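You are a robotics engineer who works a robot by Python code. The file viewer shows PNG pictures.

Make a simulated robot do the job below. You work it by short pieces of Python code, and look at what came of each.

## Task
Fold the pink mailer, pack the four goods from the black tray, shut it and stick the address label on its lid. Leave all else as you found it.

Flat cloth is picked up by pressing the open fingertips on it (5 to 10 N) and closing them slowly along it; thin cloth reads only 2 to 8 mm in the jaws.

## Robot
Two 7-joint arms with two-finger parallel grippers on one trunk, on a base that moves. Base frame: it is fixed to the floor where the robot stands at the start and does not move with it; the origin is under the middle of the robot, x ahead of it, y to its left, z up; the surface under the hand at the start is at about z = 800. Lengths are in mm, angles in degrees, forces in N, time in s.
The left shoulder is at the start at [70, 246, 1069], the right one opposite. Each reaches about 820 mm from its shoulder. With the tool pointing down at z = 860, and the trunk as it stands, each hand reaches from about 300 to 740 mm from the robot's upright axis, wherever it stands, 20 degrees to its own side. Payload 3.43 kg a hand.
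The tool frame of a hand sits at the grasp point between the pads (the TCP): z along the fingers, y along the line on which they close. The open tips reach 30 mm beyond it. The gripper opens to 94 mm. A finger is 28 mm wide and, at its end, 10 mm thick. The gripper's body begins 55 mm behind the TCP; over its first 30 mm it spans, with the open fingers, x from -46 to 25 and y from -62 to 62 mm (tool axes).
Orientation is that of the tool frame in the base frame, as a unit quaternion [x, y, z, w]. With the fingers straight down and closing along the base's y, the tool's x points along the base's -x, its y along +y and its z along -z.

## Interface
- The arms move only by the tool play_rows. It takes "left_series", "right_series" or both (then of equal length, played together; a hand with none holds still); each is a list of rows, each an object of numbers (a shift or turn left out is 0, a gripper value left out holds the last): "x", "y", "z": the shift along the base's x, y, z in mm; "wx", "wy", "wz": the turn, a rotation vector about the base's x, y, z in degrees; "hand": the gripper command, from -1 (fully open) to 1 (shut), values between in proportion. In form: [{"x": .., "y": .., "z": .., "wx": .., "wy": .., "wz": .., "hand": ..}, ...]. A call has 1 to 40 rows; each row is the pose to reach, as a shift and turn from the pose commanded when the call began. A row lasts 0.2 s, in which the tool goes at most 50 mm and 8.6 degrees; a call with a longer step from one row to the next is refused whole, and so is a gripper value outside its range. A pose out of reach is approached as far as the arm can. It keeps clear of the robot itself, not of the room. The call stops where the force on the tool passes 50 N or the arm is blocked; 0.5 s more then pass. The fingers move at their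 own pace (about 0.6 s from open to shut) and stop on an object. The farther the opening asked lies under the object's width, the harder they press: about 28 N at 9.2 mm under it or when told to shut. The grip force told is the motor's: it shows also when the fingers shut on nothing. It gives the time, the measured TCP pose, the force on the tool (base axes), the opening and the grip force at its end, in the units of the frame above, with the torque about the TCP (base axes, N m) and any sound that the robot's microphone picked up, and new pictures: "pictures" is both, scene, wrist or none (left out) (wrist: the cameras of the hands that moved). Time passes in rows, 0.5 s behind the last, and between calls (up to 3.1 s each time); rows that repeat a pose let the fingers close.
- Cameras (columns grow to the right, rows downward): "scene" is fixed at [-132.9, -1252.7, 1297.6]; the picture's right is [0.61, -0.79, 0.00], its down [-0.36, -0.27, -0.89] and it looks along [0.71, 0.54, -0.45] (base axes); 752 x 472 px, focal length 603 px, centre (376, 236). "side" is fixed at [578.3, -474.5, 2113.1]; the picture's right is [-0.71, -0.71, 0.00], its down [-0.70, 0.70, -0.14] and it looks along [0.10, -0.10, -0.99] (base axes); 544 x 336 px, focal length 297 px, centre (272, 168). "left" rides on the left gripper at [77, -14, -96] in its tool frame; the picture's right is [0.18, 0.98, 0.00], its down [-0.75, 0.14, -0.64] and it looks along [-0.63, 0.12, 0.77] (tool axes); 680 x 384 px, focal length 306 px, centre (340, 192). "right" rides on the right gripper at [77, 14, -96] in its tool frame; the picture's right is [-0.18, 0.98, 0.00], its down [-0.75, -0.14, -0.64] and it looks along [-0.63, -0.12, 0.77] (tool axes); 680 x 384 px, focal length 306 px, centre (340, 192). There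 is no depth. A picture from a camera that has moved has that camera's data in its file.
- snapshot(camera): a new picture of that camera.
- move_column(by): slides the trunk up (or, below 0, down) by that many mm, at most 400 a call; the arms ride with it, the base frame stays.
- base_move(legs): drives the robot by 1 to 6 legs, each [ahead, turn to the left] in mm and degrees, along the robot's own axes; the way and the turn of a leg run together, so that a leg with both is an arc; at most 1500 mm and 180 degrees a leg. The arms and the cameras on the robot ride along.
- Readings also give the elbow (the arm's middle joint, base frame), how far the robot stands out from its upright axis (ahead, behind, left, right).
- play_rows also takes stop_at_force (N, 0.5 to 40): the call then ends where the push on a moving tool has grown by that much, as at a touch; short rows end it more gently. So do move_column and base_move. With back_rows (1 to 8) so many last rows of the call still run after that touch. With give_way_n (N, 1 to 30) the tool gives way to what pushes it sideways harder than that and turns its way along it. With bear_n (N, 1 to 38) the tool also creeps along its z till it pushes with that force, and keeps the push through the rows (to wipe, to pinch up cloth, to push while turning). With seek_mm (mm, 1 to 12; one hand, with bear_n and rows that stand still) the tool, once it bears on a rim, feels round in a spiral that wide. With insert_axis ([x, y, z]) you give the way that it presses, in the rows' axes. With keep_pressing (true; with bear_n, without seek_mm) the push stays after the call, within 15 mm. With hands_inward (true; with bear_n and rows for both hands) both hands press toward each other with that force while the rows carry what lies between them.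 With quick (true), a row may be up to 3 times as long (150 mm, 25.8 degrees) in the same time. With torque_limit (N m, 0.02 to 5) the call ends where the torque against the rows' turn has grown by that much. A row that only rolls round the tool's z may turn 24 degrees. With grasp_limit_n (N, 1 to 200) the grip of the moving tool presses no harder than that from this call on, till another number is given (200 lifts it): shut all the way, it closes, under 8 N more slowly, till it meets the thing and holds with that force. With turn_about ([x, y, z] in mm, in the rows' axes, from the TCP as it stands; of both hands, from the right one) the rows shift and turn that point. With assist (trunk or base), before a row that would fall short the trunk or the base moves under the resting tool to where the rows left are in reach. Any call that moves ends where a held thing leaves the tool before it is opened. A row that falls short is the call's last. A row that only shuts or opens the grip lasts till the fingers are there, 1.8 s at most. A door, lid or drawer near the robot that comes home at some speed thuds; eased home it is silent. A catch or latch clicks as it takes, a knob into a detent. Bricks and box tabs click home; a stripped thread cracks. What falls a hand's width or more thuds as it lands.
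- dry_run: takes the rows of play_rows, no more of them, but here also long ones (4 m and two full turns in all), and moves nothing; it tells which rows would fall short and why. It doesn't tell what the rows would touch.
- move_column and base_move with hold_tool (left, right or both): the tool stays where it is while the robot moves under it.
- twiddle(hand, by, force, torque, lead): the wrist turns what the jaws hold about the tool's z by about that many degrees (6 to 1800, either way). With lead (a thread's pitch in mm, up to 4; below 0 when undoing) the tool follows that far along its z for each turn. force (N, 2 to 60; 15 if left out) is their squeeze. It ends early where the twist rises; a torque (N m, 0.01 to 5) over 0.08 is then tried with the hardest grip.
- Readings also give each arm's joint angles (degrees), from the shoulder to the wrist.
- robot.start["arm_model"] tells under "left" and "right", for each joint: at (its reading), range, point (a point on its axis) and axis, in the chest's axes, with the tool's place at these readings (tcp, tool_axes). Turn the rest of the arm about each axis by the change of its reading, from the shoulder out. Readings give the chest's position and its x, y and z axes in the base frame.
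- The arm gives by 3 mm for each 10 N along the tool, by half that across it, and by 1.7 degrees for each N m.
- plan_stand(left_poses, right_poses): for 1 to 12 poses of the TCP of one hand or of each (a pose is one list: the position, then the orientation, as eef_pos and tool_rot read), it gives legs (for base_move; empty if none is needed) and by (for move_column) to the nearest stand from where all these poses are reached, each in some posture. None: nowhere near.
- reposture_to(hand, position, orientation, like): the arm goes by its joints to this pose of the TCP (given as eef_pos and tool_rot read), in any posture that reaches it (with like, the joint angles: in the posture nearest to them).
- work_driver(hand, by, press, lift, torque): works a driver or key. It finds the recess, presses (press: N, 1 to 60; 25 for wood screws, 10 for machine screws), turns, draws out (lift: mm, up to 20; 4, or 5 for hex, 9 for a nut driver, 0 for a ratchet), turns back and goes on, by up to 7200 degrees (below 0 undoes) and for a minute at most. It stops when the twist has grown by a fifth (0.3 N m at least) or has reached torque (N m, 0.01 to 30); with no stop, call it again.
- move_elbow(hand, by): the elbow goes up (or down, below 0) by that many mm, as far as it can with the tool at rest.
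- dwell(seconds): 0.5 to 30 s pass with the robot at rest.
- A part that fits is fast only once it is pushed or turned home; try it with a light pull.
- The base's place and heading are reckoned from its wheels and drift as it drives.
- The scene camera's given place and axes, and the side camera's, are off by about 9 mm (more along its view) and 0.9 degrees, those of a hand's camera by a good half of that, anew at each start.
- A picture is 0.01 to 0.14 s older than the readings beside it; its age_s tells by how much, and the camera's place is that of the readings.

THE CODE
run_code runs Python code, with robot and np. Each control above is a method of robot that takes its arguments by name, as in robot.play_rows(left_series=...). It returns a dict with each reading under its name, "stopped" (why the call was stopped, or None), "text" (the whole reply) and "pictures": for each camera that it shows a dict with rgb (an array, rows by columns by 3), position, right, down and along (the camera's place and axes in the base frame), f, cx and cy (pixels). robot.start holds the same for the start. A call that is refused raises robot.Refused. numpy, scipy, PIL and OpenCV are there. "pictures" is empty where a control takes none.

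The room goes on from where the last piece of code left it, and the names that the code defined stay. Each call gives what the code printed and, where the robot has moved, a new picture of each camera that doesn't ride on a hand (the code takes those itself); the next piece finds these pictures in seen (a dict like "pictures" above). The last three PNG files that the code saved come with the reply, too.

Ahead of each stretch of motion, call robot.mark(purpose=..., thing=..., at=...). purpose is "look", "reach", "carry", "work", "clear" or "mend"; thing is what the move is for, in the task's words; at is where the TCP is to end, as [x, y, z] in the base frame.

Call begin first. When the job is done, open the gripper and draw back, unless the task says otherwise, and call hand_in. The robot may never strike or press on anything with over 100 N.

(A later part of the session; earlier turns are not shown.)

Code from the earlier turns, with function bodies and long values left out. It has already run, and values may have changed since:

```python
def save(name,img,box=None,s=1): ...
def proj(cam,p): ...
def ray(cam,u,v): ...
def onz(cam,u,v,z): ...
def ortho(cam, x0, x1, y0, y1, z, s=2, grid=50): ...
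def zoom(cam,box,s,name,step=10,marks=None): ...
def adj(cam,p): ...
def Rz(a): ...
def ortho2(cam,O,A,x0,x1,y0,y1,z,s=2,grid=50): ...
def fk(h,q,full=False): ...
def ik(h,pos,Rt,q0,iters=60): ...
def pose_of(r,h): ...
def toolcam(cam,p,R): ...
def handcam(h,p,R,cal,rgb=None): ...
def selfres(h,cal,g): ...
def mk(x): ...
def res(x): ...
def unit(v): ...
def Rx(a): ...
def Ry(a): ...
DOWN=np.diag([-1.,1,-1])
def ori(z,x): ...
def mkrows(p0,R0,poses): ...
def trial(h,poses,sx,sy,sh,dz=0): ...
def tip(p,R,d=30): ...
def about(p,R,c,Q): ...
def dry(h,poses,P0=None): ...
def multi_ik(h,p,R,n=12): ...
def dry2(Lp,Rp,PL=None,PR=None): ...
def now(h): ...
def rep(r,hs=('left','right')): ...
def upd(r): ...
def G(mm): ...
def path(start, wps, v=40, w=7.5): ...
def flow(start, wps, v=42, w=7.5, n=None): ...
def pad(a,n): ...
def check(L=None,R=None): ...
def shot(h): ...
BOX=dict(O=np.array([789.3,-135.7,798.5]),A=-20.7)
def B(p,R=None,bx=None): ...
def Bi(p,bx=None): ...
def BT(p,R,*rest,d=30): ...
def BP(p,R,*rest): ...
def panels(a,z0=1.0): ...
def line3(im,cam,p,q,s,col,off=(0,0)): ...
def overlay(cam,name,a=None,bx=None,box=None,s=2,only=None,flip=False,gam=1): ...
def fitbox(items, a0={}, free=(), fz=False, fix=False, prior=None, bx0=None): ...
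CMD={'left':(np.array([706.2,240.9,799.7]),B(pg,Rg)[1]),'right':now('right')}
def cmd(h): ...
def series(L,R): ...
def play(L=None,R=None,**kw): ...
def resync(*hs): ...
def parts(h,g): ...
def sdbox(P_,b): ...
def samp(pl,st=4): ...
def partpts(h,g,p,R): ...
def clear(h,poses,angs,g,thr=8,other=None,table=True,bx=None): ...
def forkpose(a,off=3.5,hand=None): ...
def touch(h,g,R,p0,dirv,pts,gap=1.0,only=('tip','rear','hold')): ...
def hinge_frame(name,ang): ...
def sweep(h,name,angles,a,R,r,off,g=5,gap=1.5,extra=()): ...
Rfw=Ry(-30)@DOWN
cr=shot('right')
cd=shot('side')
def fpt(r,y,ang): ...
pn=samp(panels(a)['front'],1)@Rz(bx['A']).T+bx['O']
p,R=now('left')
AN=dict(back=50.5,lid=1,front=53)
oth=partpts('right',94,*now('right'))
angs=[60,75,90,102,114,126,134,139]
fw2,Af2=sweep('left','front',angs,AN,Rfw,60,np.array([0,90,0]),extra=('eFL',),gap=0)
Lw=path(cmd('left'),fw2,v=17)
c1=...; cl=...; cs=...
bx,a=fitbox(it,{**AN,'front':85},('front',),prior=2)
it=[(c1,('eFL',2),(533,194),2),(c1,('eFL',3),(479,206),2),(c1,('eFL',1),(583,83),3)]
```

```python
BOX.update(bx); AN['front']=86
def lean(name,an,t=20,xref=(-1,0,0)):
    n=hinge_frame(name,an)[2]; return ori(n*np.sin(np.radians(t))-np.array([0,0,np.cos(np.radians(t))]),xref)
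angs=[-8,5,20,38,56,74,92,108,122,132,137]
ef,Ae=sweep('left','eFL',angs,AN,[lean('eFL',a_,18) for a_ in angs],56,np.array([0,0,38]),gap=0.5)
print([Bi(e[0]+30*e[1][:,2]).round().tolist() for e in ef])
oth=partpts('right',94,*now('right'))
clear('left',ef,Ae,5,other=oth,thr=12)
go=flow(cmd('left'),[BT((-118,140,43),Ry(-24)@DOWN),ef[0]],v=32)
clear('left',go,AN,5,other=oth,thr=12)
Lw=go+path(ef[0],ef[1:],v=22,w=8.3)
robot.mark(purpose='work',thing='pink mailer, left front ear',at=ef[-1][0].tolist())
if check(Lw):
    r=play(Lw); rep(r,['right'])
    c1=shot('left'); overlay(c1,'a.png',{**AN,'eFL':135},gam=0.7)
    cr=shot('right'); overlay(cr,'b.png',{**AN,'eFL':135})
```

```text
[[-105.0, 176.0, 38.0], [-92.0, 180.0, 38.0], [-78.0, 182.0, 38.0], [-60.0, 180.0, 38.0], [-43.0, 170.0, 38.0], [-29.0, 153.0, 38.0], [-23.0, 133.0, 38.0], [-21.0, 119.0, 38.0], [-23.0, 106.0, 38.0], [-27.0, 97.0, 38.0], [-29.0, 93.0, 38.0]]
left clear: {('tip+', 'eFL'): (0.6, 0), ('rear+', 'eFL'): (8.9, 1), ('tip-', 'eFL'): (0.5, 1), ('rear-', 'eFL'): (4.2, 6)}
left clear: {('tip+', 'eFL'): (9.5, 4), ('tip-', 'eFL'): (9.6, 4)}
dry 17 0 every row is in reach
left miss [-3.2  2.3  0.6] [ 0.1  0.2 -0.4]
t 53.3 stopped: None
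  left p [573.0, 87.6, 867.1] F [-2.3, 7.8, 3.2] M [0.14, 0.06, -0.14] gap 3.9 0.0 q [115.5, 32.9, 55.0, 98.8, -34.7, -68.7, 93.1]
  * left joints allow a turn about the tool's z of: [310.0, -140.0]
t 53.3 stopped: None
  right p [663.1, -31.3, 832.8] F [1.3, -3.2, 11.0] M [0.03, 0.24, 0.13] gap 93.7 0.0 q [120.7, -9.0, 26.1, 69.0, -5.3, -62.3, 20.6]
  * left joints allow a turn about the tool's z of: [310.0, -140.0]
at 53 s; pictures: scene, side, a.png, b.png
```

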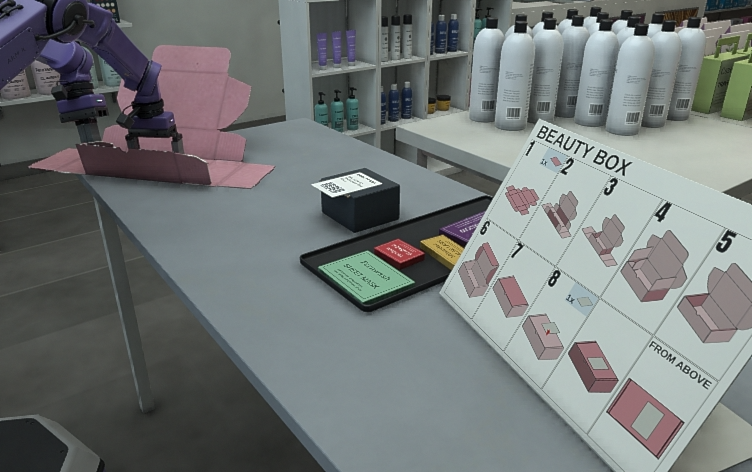

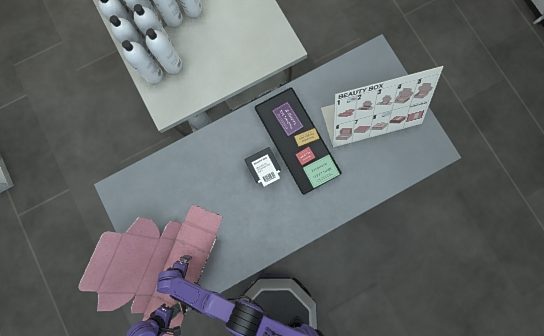

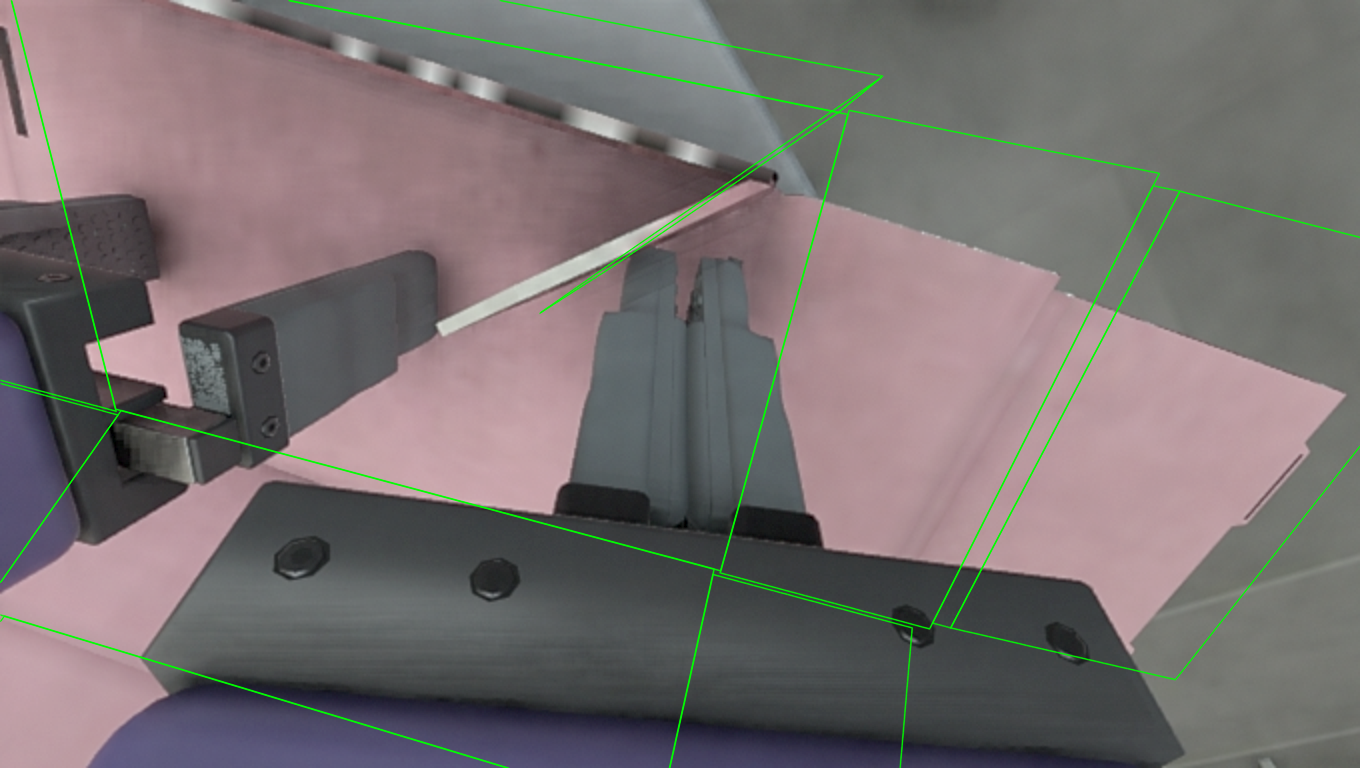

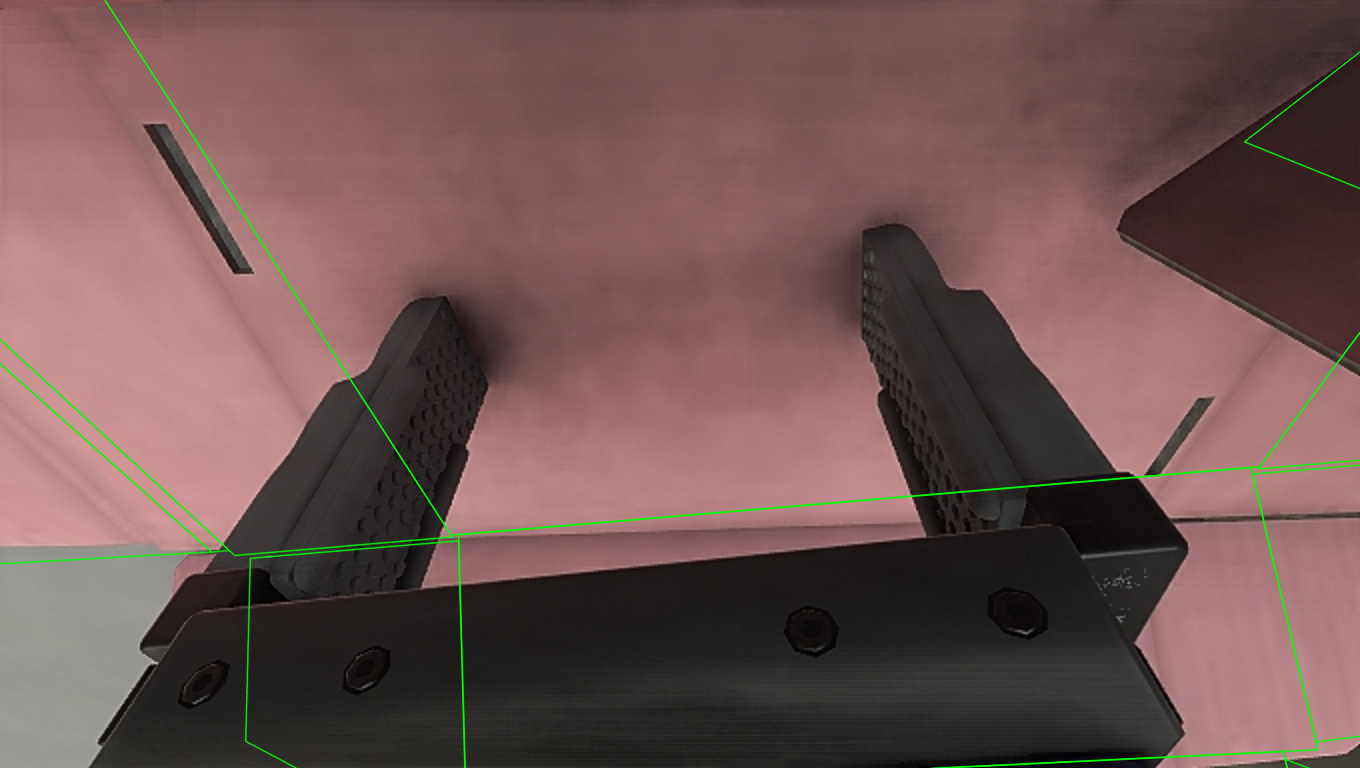

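```python
cs=shot('scene'); cd=shot('side')
it=[(c1,('iL',2),(673,197.5),1.5),(c1,('sL',2),(529,137),1.5),(c1,('front',0),(387,89),1e3),(c1,(-57.5,-119.5,1.5),(2,14),2),(c1,(-26.5,-119.5,1.5),(11,67),2),
 (cr,(-57.5,-119.5,1),(78,62.3),2),(cr,(-26.5,-119.5,1),(122,136.3),2),(cr,(26.5,119.5,1),(603,199),2),
 (cr,('eFL',1),(562,109),3),(c1,('eFL',2),(219.5,165),2)]
pn=panels({'front':86}); print(pn['front'],pn['sL'])
it[2]=(c1,('front',1),(387,89),2)
bx,a=fitbox(it,{**AN,'eFL':120},('eFL','front'),bx0=dict(O=BOX['O']+[15,-20,0],A=22))
overlay(c1,'a.png',a,bx=bx,gam=0.7); overlay(cr,'b.png',a,bx=bx); overlay(cd,'c.png',a,bx=bx,box=(70,180,280,336),s=6)
```

```text
[[ -79.   123.     1. ]
 [ -84.4  123.    78.8]
 [ -84.4 -123.    78.8]
 [ -79.  -123.     1. ]] [[ 80.  125.5   1. ]
 [ 80.  203.5   1. ]
 [-80.  203.5   1. ]
 [-80.  125.5   1. ]]
box {'O': array([662.2,  -0.9, 800. ]), 'A': np.float64(23.523262690414096)} {'eFL': 140.8, 'front': 81.3}
[[-0.3, -1.8], [0.2, 1.2], [3.3, 0.7], [-2.1, 1.1], [-0.4, 0.2], [-1.4, 1.7], [-2.6, -1.1], [2.4, 1.8], [-2.7, 2.0], [2.8, -1.2]]
at 53 s; pictures: a.png, b.png, c.png
```

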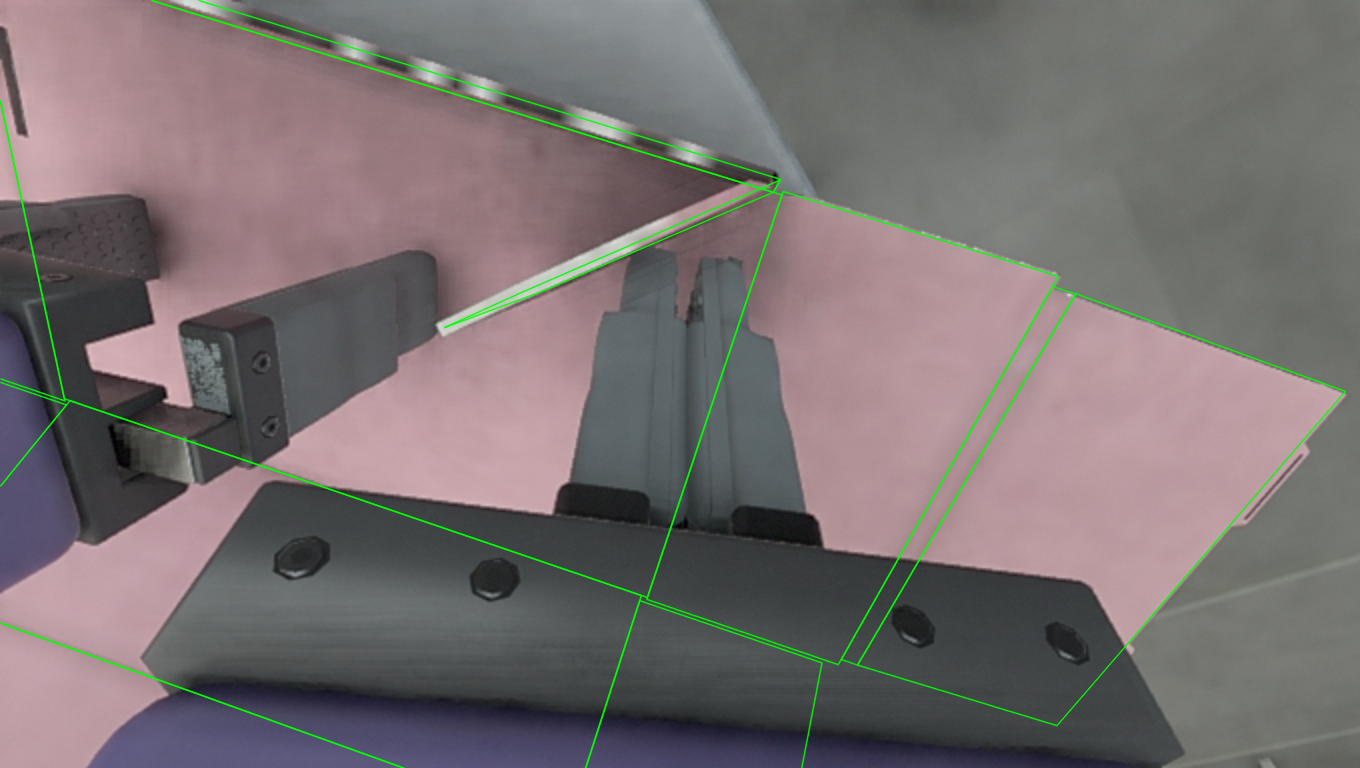

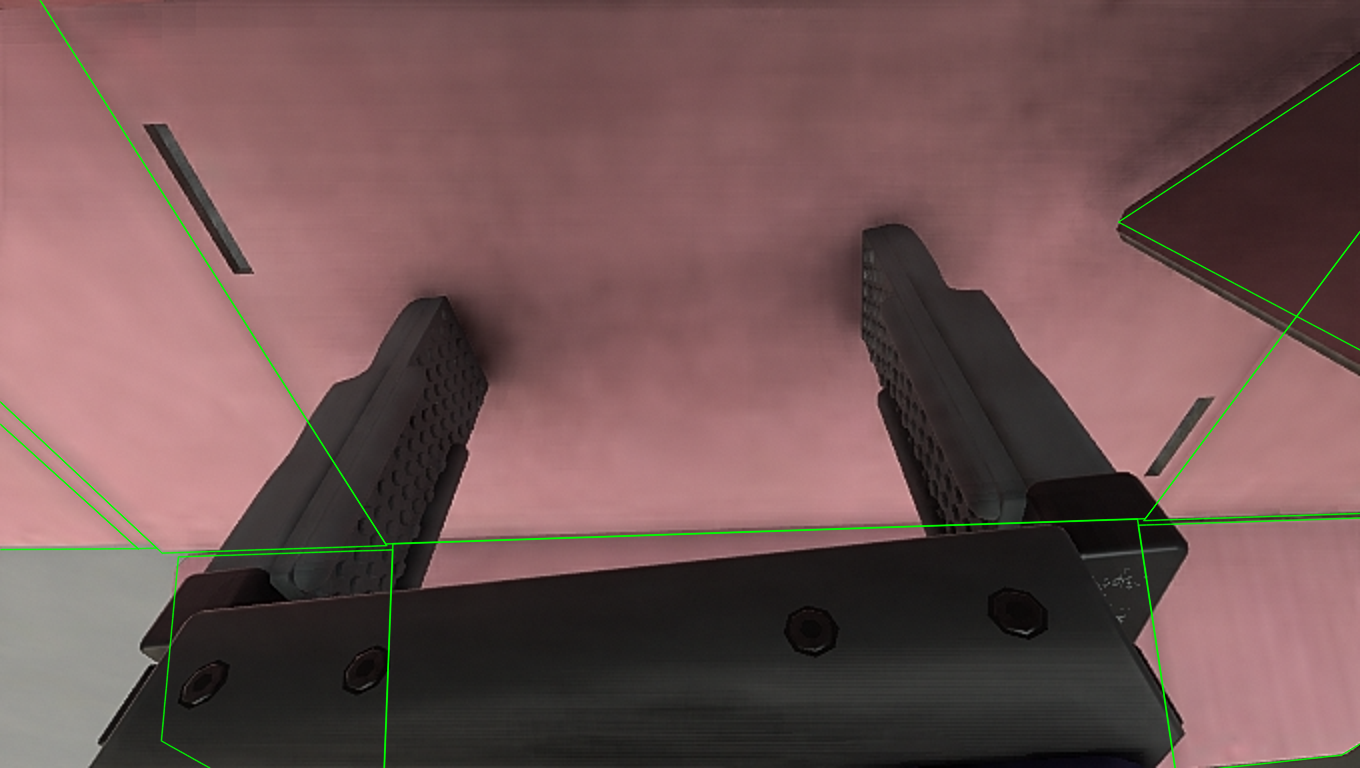

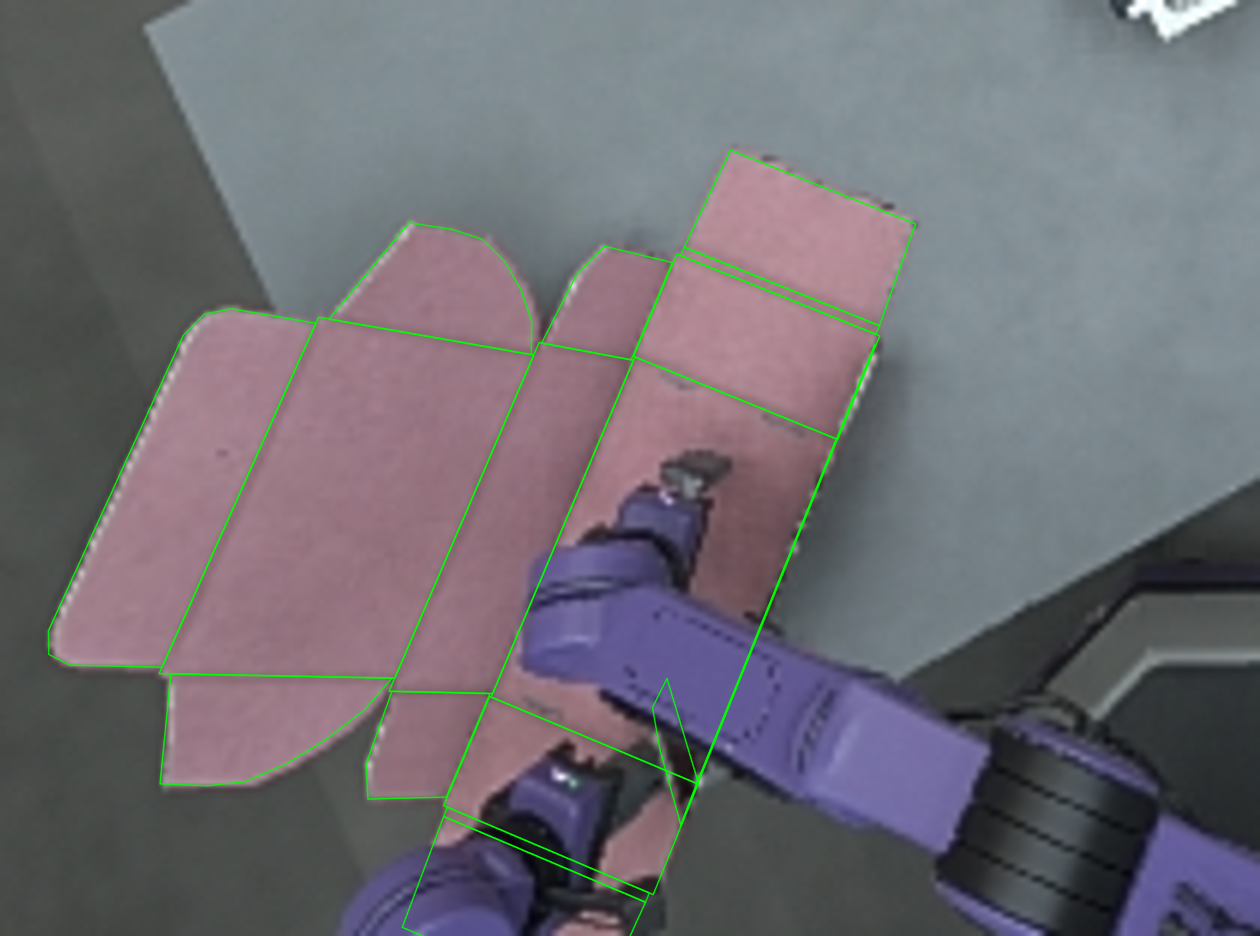

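```python
BOX.update(bx); AN.update(eFL=93,front=86)
def rodR(an,lead=8):
    n=np.array([-np.sin(np.radians(an)),0,np.cos(np.radians(an))]); z=np.array([0,-1,0])*np.cos(np.radians(lead))+n*np.sin(np.radians(lead))
    return ori(z,Ry(-min(an,98))@np.array([-1,0,0]))
def rod(an,y=103,r=128,gap=0.5):
    aa={**AN,'back':an,'lid':0}; pn=panels(aa); pts=np.concatenate([samp(pn[k],2) for k in ('lid','wL')])
    d=np.array([np.cos(np.radians(an)),0,np.sin(np.radians(an))]); n=np.array([-d[2],0,d[0]]); R=rodR(an)
    p=touch('left',5,R,np.array([79,y,1])+d*r-n*50-R[:,2]*30,n,pts,gap); return B(p,R)+(G(5),),aa
bk=[rod(a_) for a_ in [44,50,58,66,74,82,90,98,106,114,121,127,132,135]]; Abk=[b[1] for b in bk]; bk=[b[0] for b in bk]
Rr=Rz(90)@DOWN
Rhold=BP((-2,-252,33),Rr)
clear('left',bk,Abk,5,thr=10)
clear('right',[Rhold]*len(Abk),Abk,94,thr=25,table=False)
resync()
p,R=cmd('left'); pb=Bi(p); Rb=Rz(BOX['A']).T@R; print(pb,Bi(now('right')[0]))
Lw=flow((p,R),[BP(pb+[14,30,3],Rb),BP((10,205,85),Rx(-38)@DOWN),BP((110,255,90),Ry(-22)@Rx(-72)@DOWN),(bk[0][0]-bk[0][1][:,2]*95,bk[0][1]),bk[0]],v=40)
clear('left',Lw[2:],AN,5,thr=10)
p,R=cmd('right'); pb=Bi(p); Rb=Rz(BOX['A']).T@R
Rw=[(p,R,None)]*3+flow((p,R),[BP(pb+[4,-10,22],Rb),BP((0,-160,62),Rz(50)@DOWN),BP((-2,-252,50),Rr),BP((-2,-252,38),Rr)],v=32)
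clear('right',Rw[4:],AN,94,thr=10,table=False)
check(Lw,Rw)
```

```text
left clear: {('tip-', 'lid'): (1.3, 12), ('tip-', 'wL'): (2.2, 12), ('rear-', 'wL'): (0.5, 7), ('hold-', 'wL'): (5.3, 0), ('body', 'wL'): (6.4, 12), ('cam', 'iL'): (8.8, 13)}
right clear: {('tip+', 'iR'): (2.0, 0), ('tip-', 'iR'): (2.0, 0), ('wrist2', 'wR'): (18.0, 8), ('conn', 'wR'): (17.0, 10)}
[-46.4 116.7  67.1] [-11.3 -28.3  32.8]
left clear: {('body', 'wL'): (10.0, 18)}
right clear: {('tip+', 'iR'): (7.0, 14), ('tip-', 'iR'): (7.0, 14)}
dry 21 19 every row is in reach
at 53 s; pictures: scene, side
```

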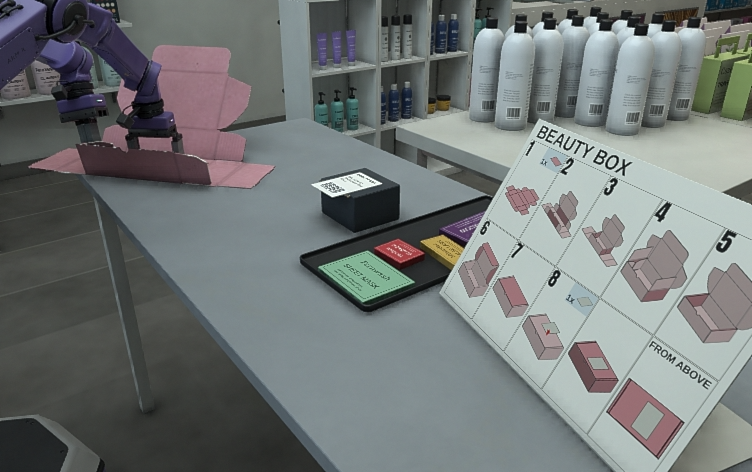

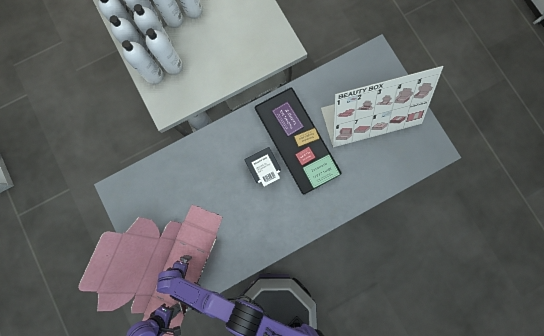

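```python
CMD['left']=(ef[-1][0]+np.array([-2.2,-1,-0.3]),ef[-1][1])
robot.mark(purpose='clear',thing='pink mailer, left front ear',at=Lw[3][0].tolist())
play(Lw[:4])
cl=shot('left'); cr=shot('right')
overlay(cl,'a.png',AN,gam=0.7); overlay(cr,'b.png',AN)
```

```text
left miss [-1.2 -0.5  0.9] [ 0.  -0.   0.3]
t 54.8 stopped: None
  left p [578.4, 160.5, 879.5] F [-1.3, -0.6, -0.1] M [0.01, 0.02, 0.01] gap 5.8 0.1 q [118.1, 53.8, 53.6, 109.4, -45.5, -59.6, 81.7]
  * left joints allow a turn about the tool's z of: [270.0, -170.0]
at 55 s; pictures: scene, side, a.png, b.png
```

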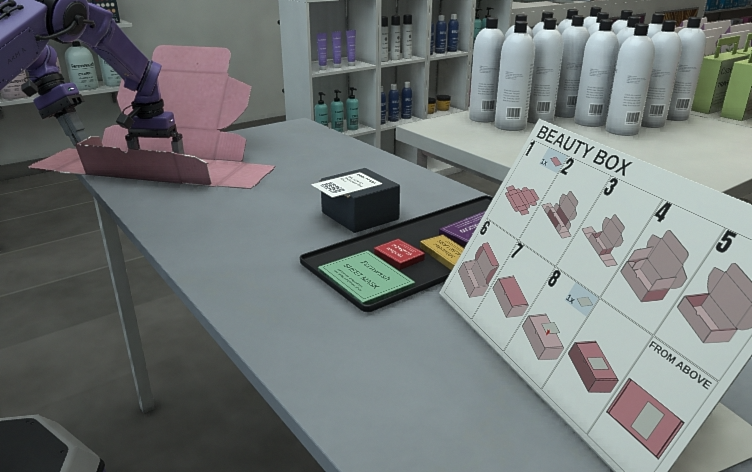

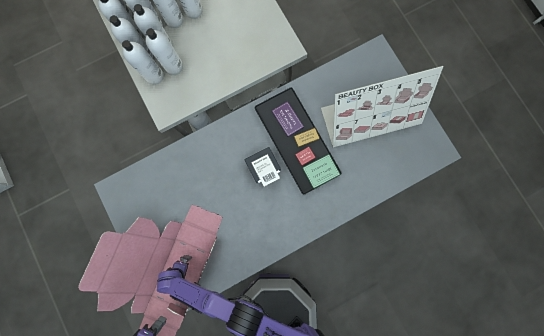

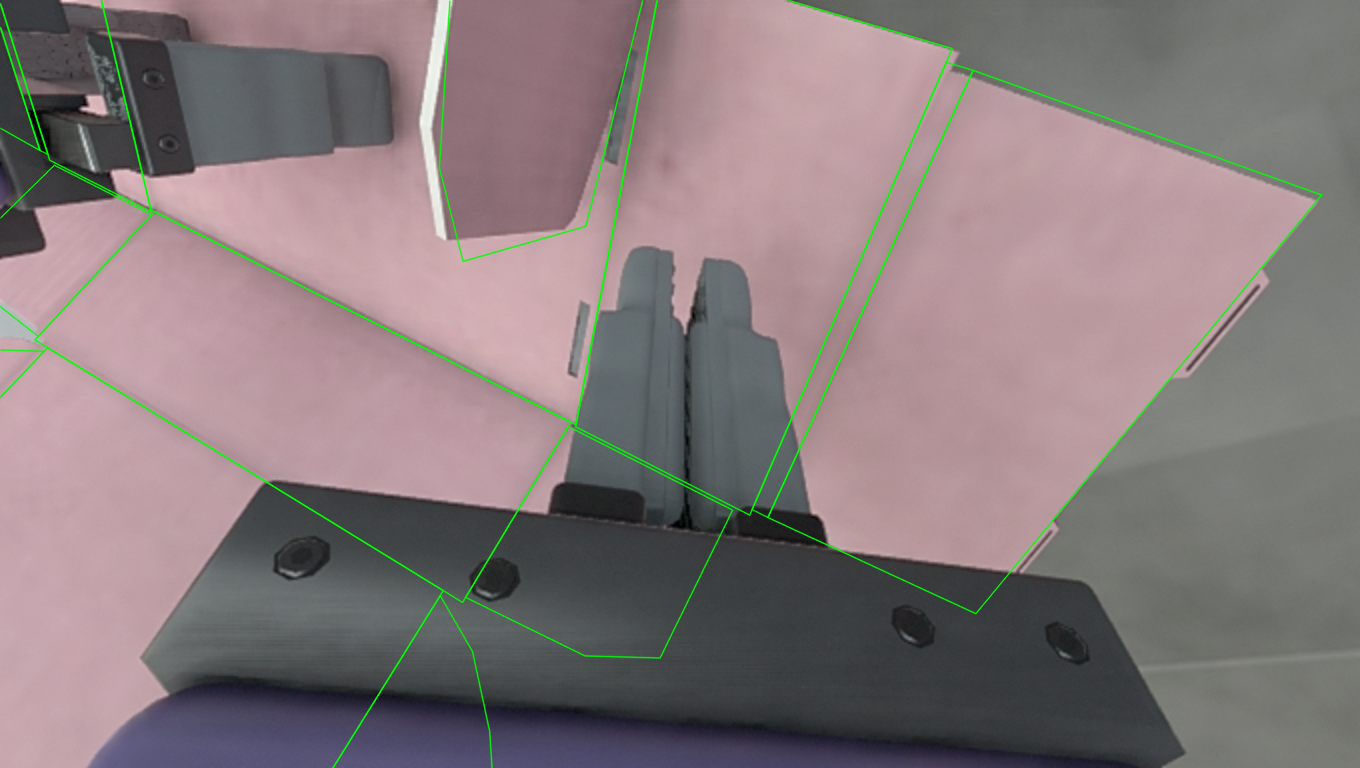

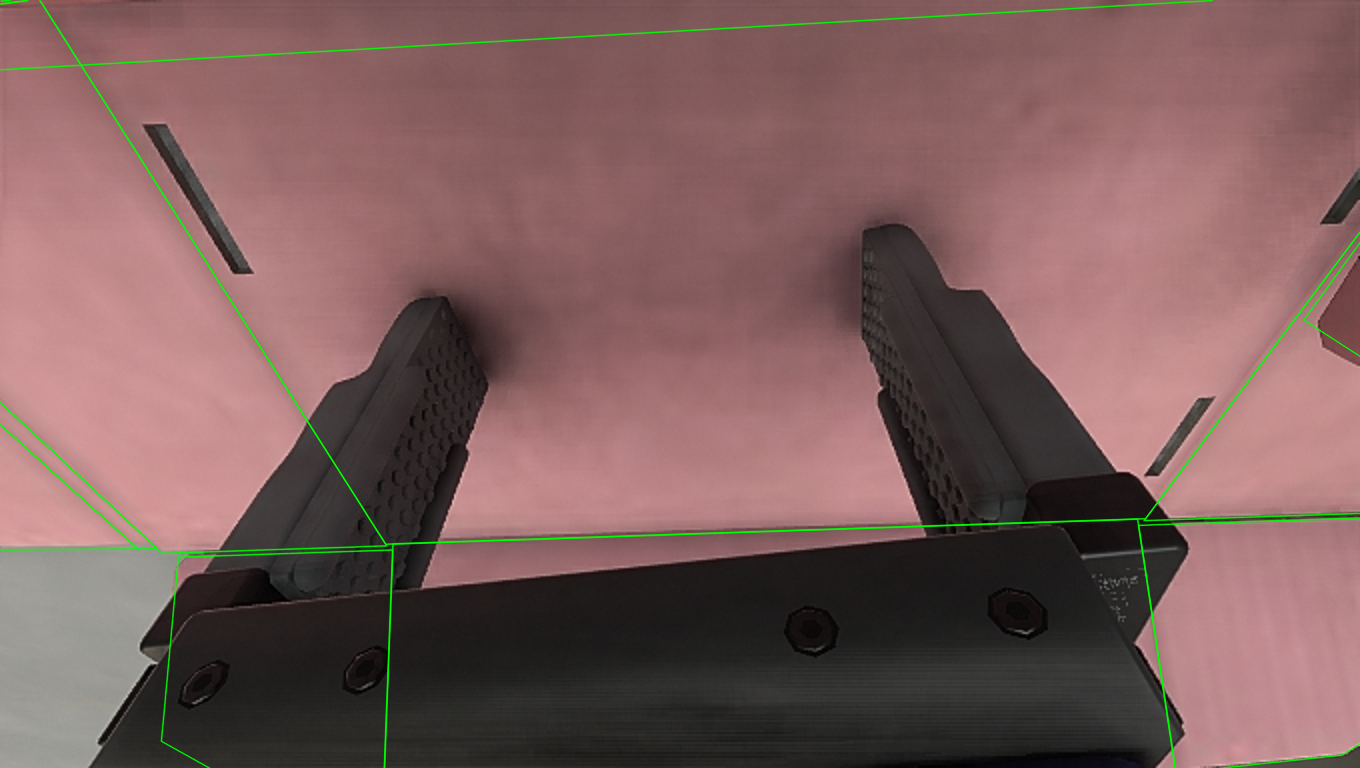

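```python
it=[(cl,('eFL',2),(221.5,119),2),(cl,('eFL',3),(213,63),2),(cl,('iL',2),(658,100),2),(cl,('sL',2),(479,26),2),(cl,(26.5,119.5,1),(292.5,151.5),2),(cl,(57.5,119.5,1),(286.5,188),2)]
_,a=fitbox(it,AN,('eFL','front'),prior=1.5); AN.update(a)
robot.mark(purpose='reach',thing='pink mailer, back wall and right flap',at=bk[0][0].tolist())
play(Lw[4:],Rw[3:])
resync('right'); p,R=now('right'); q,Q=Rhold
robot.mark(purpose='work',thing='pink mailer, hold it down',at=q.tolist())
play(None,[(p+(q-p)*0.7,Q,None),(q-[0,0,1],Q,None),(q-[0,0,3],Q,None),(q-[0,0,4],Q,None)],bear_n=25,keep_pressing=True)
cl=shot('left'); cr=shot('right')
overlay(cl,'a.png',AN,gam=0.7); overlay(cr,'b.png',AN)
```

```text
box {'O': array([661.6,  -0.9, 800. ]), 'A': np.float64(23.22774857105194)} {'eFL': 92.8, 'front': 79.3}
[[0.1, 0.4], [-0.3, -0.2], [2.5, 0.2], [-2.1, -0.1], [-0.8, 1.7], [-1.1, -0.1]]
left miss [2.  1.6 0.4] [-0.1  0.2 -0.1]
right miss [-0.3  0.2 -4.8] [ 0.1  0.1 -0.4]
t 59.6 stopped: None
  left p [779.7, 195.8, 877.1] F [1.1, 1.4, -0.4] M [-0.04, 0.02, -0.01] gap 5.8 0.0 q [69.1, 28.7, 90.7, 31.2, 36.9, -86.8, -42.3]
  right p [760.6, -232.5, 833.2] F [-0.6, -0.7, 2.8] M [0.06, -0.13, -0.07] gap 94.0 0.0 q [102.0, 11.7, 38.1, 39.1, -17.4, -85.4, -74.8]
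  * left joints allow a turn about the tool's z of: [140.0, -220.0]
  * right joints allow a turn about the tool's z of: [260.0, -100.0]
right miss [-0.4  0.4  3.9] [-0.3 -0.2 -0.3]
t 60.6 stopped: None
  right p [760.5, -232.3, 832.9] F [2.4, -0.9, 24.8] M [-0.1, 0.36, -0.18] gap 94.0 0.2 q [101.0, 11.2, 38.2, 37.5, -17.2, -85.7, -75.3]
  * right joints allow a turn about the tool's z of: [260.0, -100.0]
at 61 s; pictures: scene, side, a.png, b.png
```

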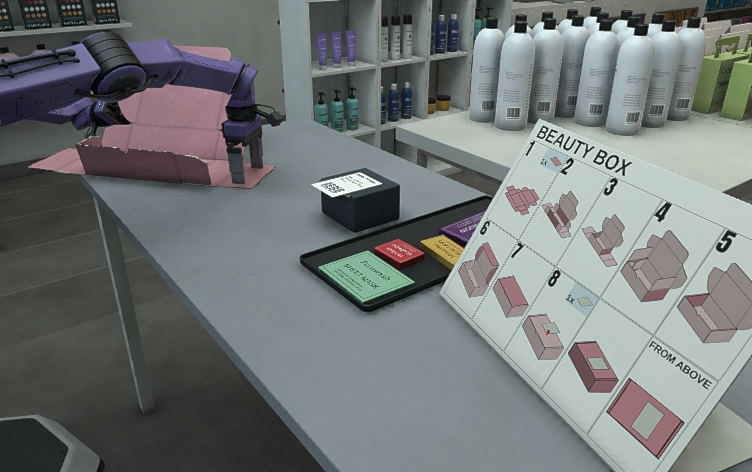

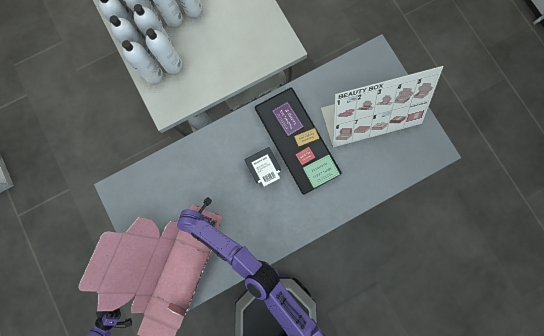

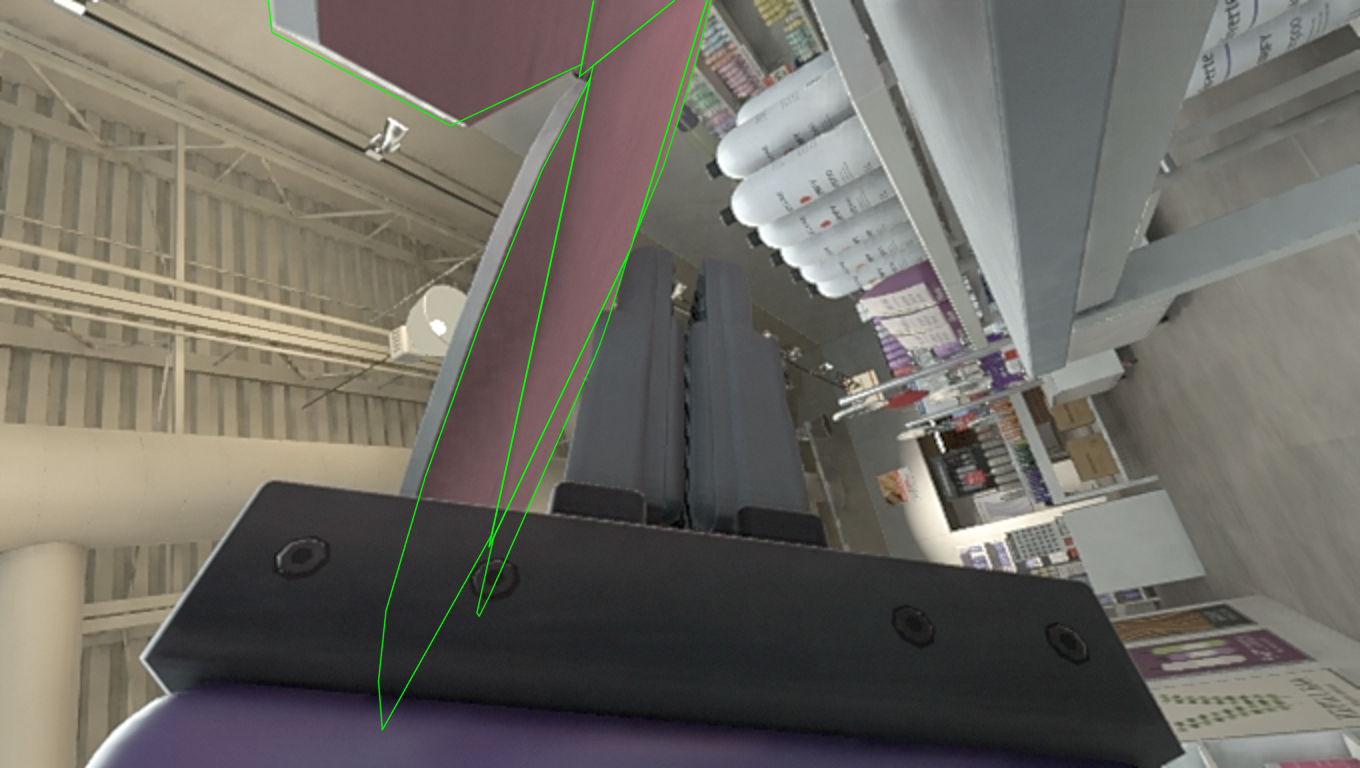

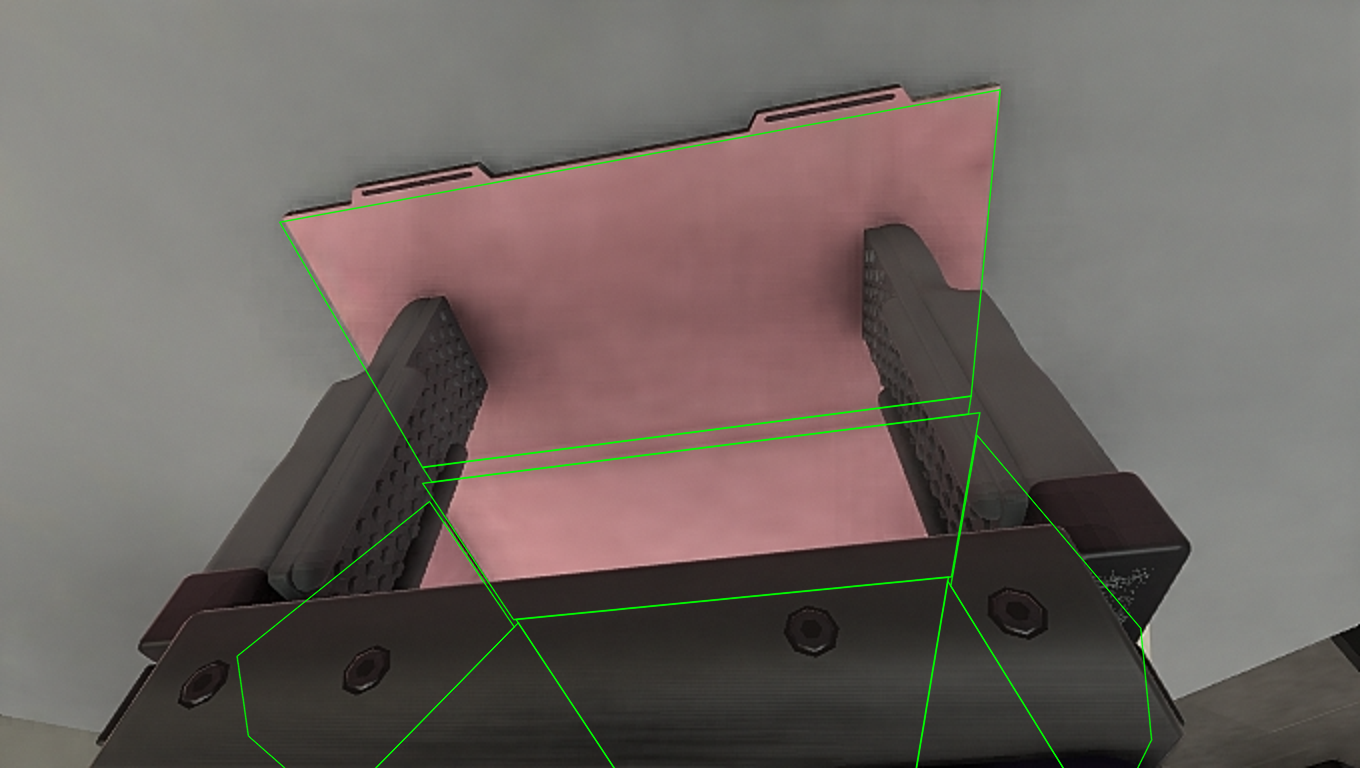

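```python
CMD['left']=(CMD['left'][0]+np.array([1.,1,0]),CMD['left'][1])
robot.mark(purpose='work',thing='pink mailer, back wall',at=bk[-1][0].tolist())
Lw=path(cmd('left'),bk[1:],v=22,w=8.3)
r=play(Lw); rep(r,['right'])
cl=shot('left'); cr=shot('right'); cs=shot('scene')
a={**AN,'back':135,'lid':0}
overlay(cl,'a.png',a,gam=0.7); overlay(cr,'b.png',a); overlay(cs,'c.png',a,box=(0,0,300,220),s=5)
```

```text
left miss [-2.6  0.6  2.5] [-0.2 -0.3  0.2]
t 63.7 stopped: None
  left p [610.9, 123.3, 910.2] F [2.6, 1.8, 0.9] M [0.0, -0.03, 0.06] gap 5.1 0.1 q [68.9, 64.9, 91.9, 105.2, 9.0, -35.8, -107.4]
  * left joints allow a turn about the tool's z of: [100.0, -310.0]
t 63.7 stopped: None
  right p [760.8, -229.9, 833.4] F [-1.4, -0.1, 26.2] M [-0.08, 0.33, 0.29] gap 94.1 0.2 q [101.4, 11.4, 38.3, 37.9, -17.2, -85.9, -75.9]
  * left joints allow a turn about the tool's z of: [100.0, -310.0]
at 64 s; pictures: scene, side, a.png, b.png, c.png
```

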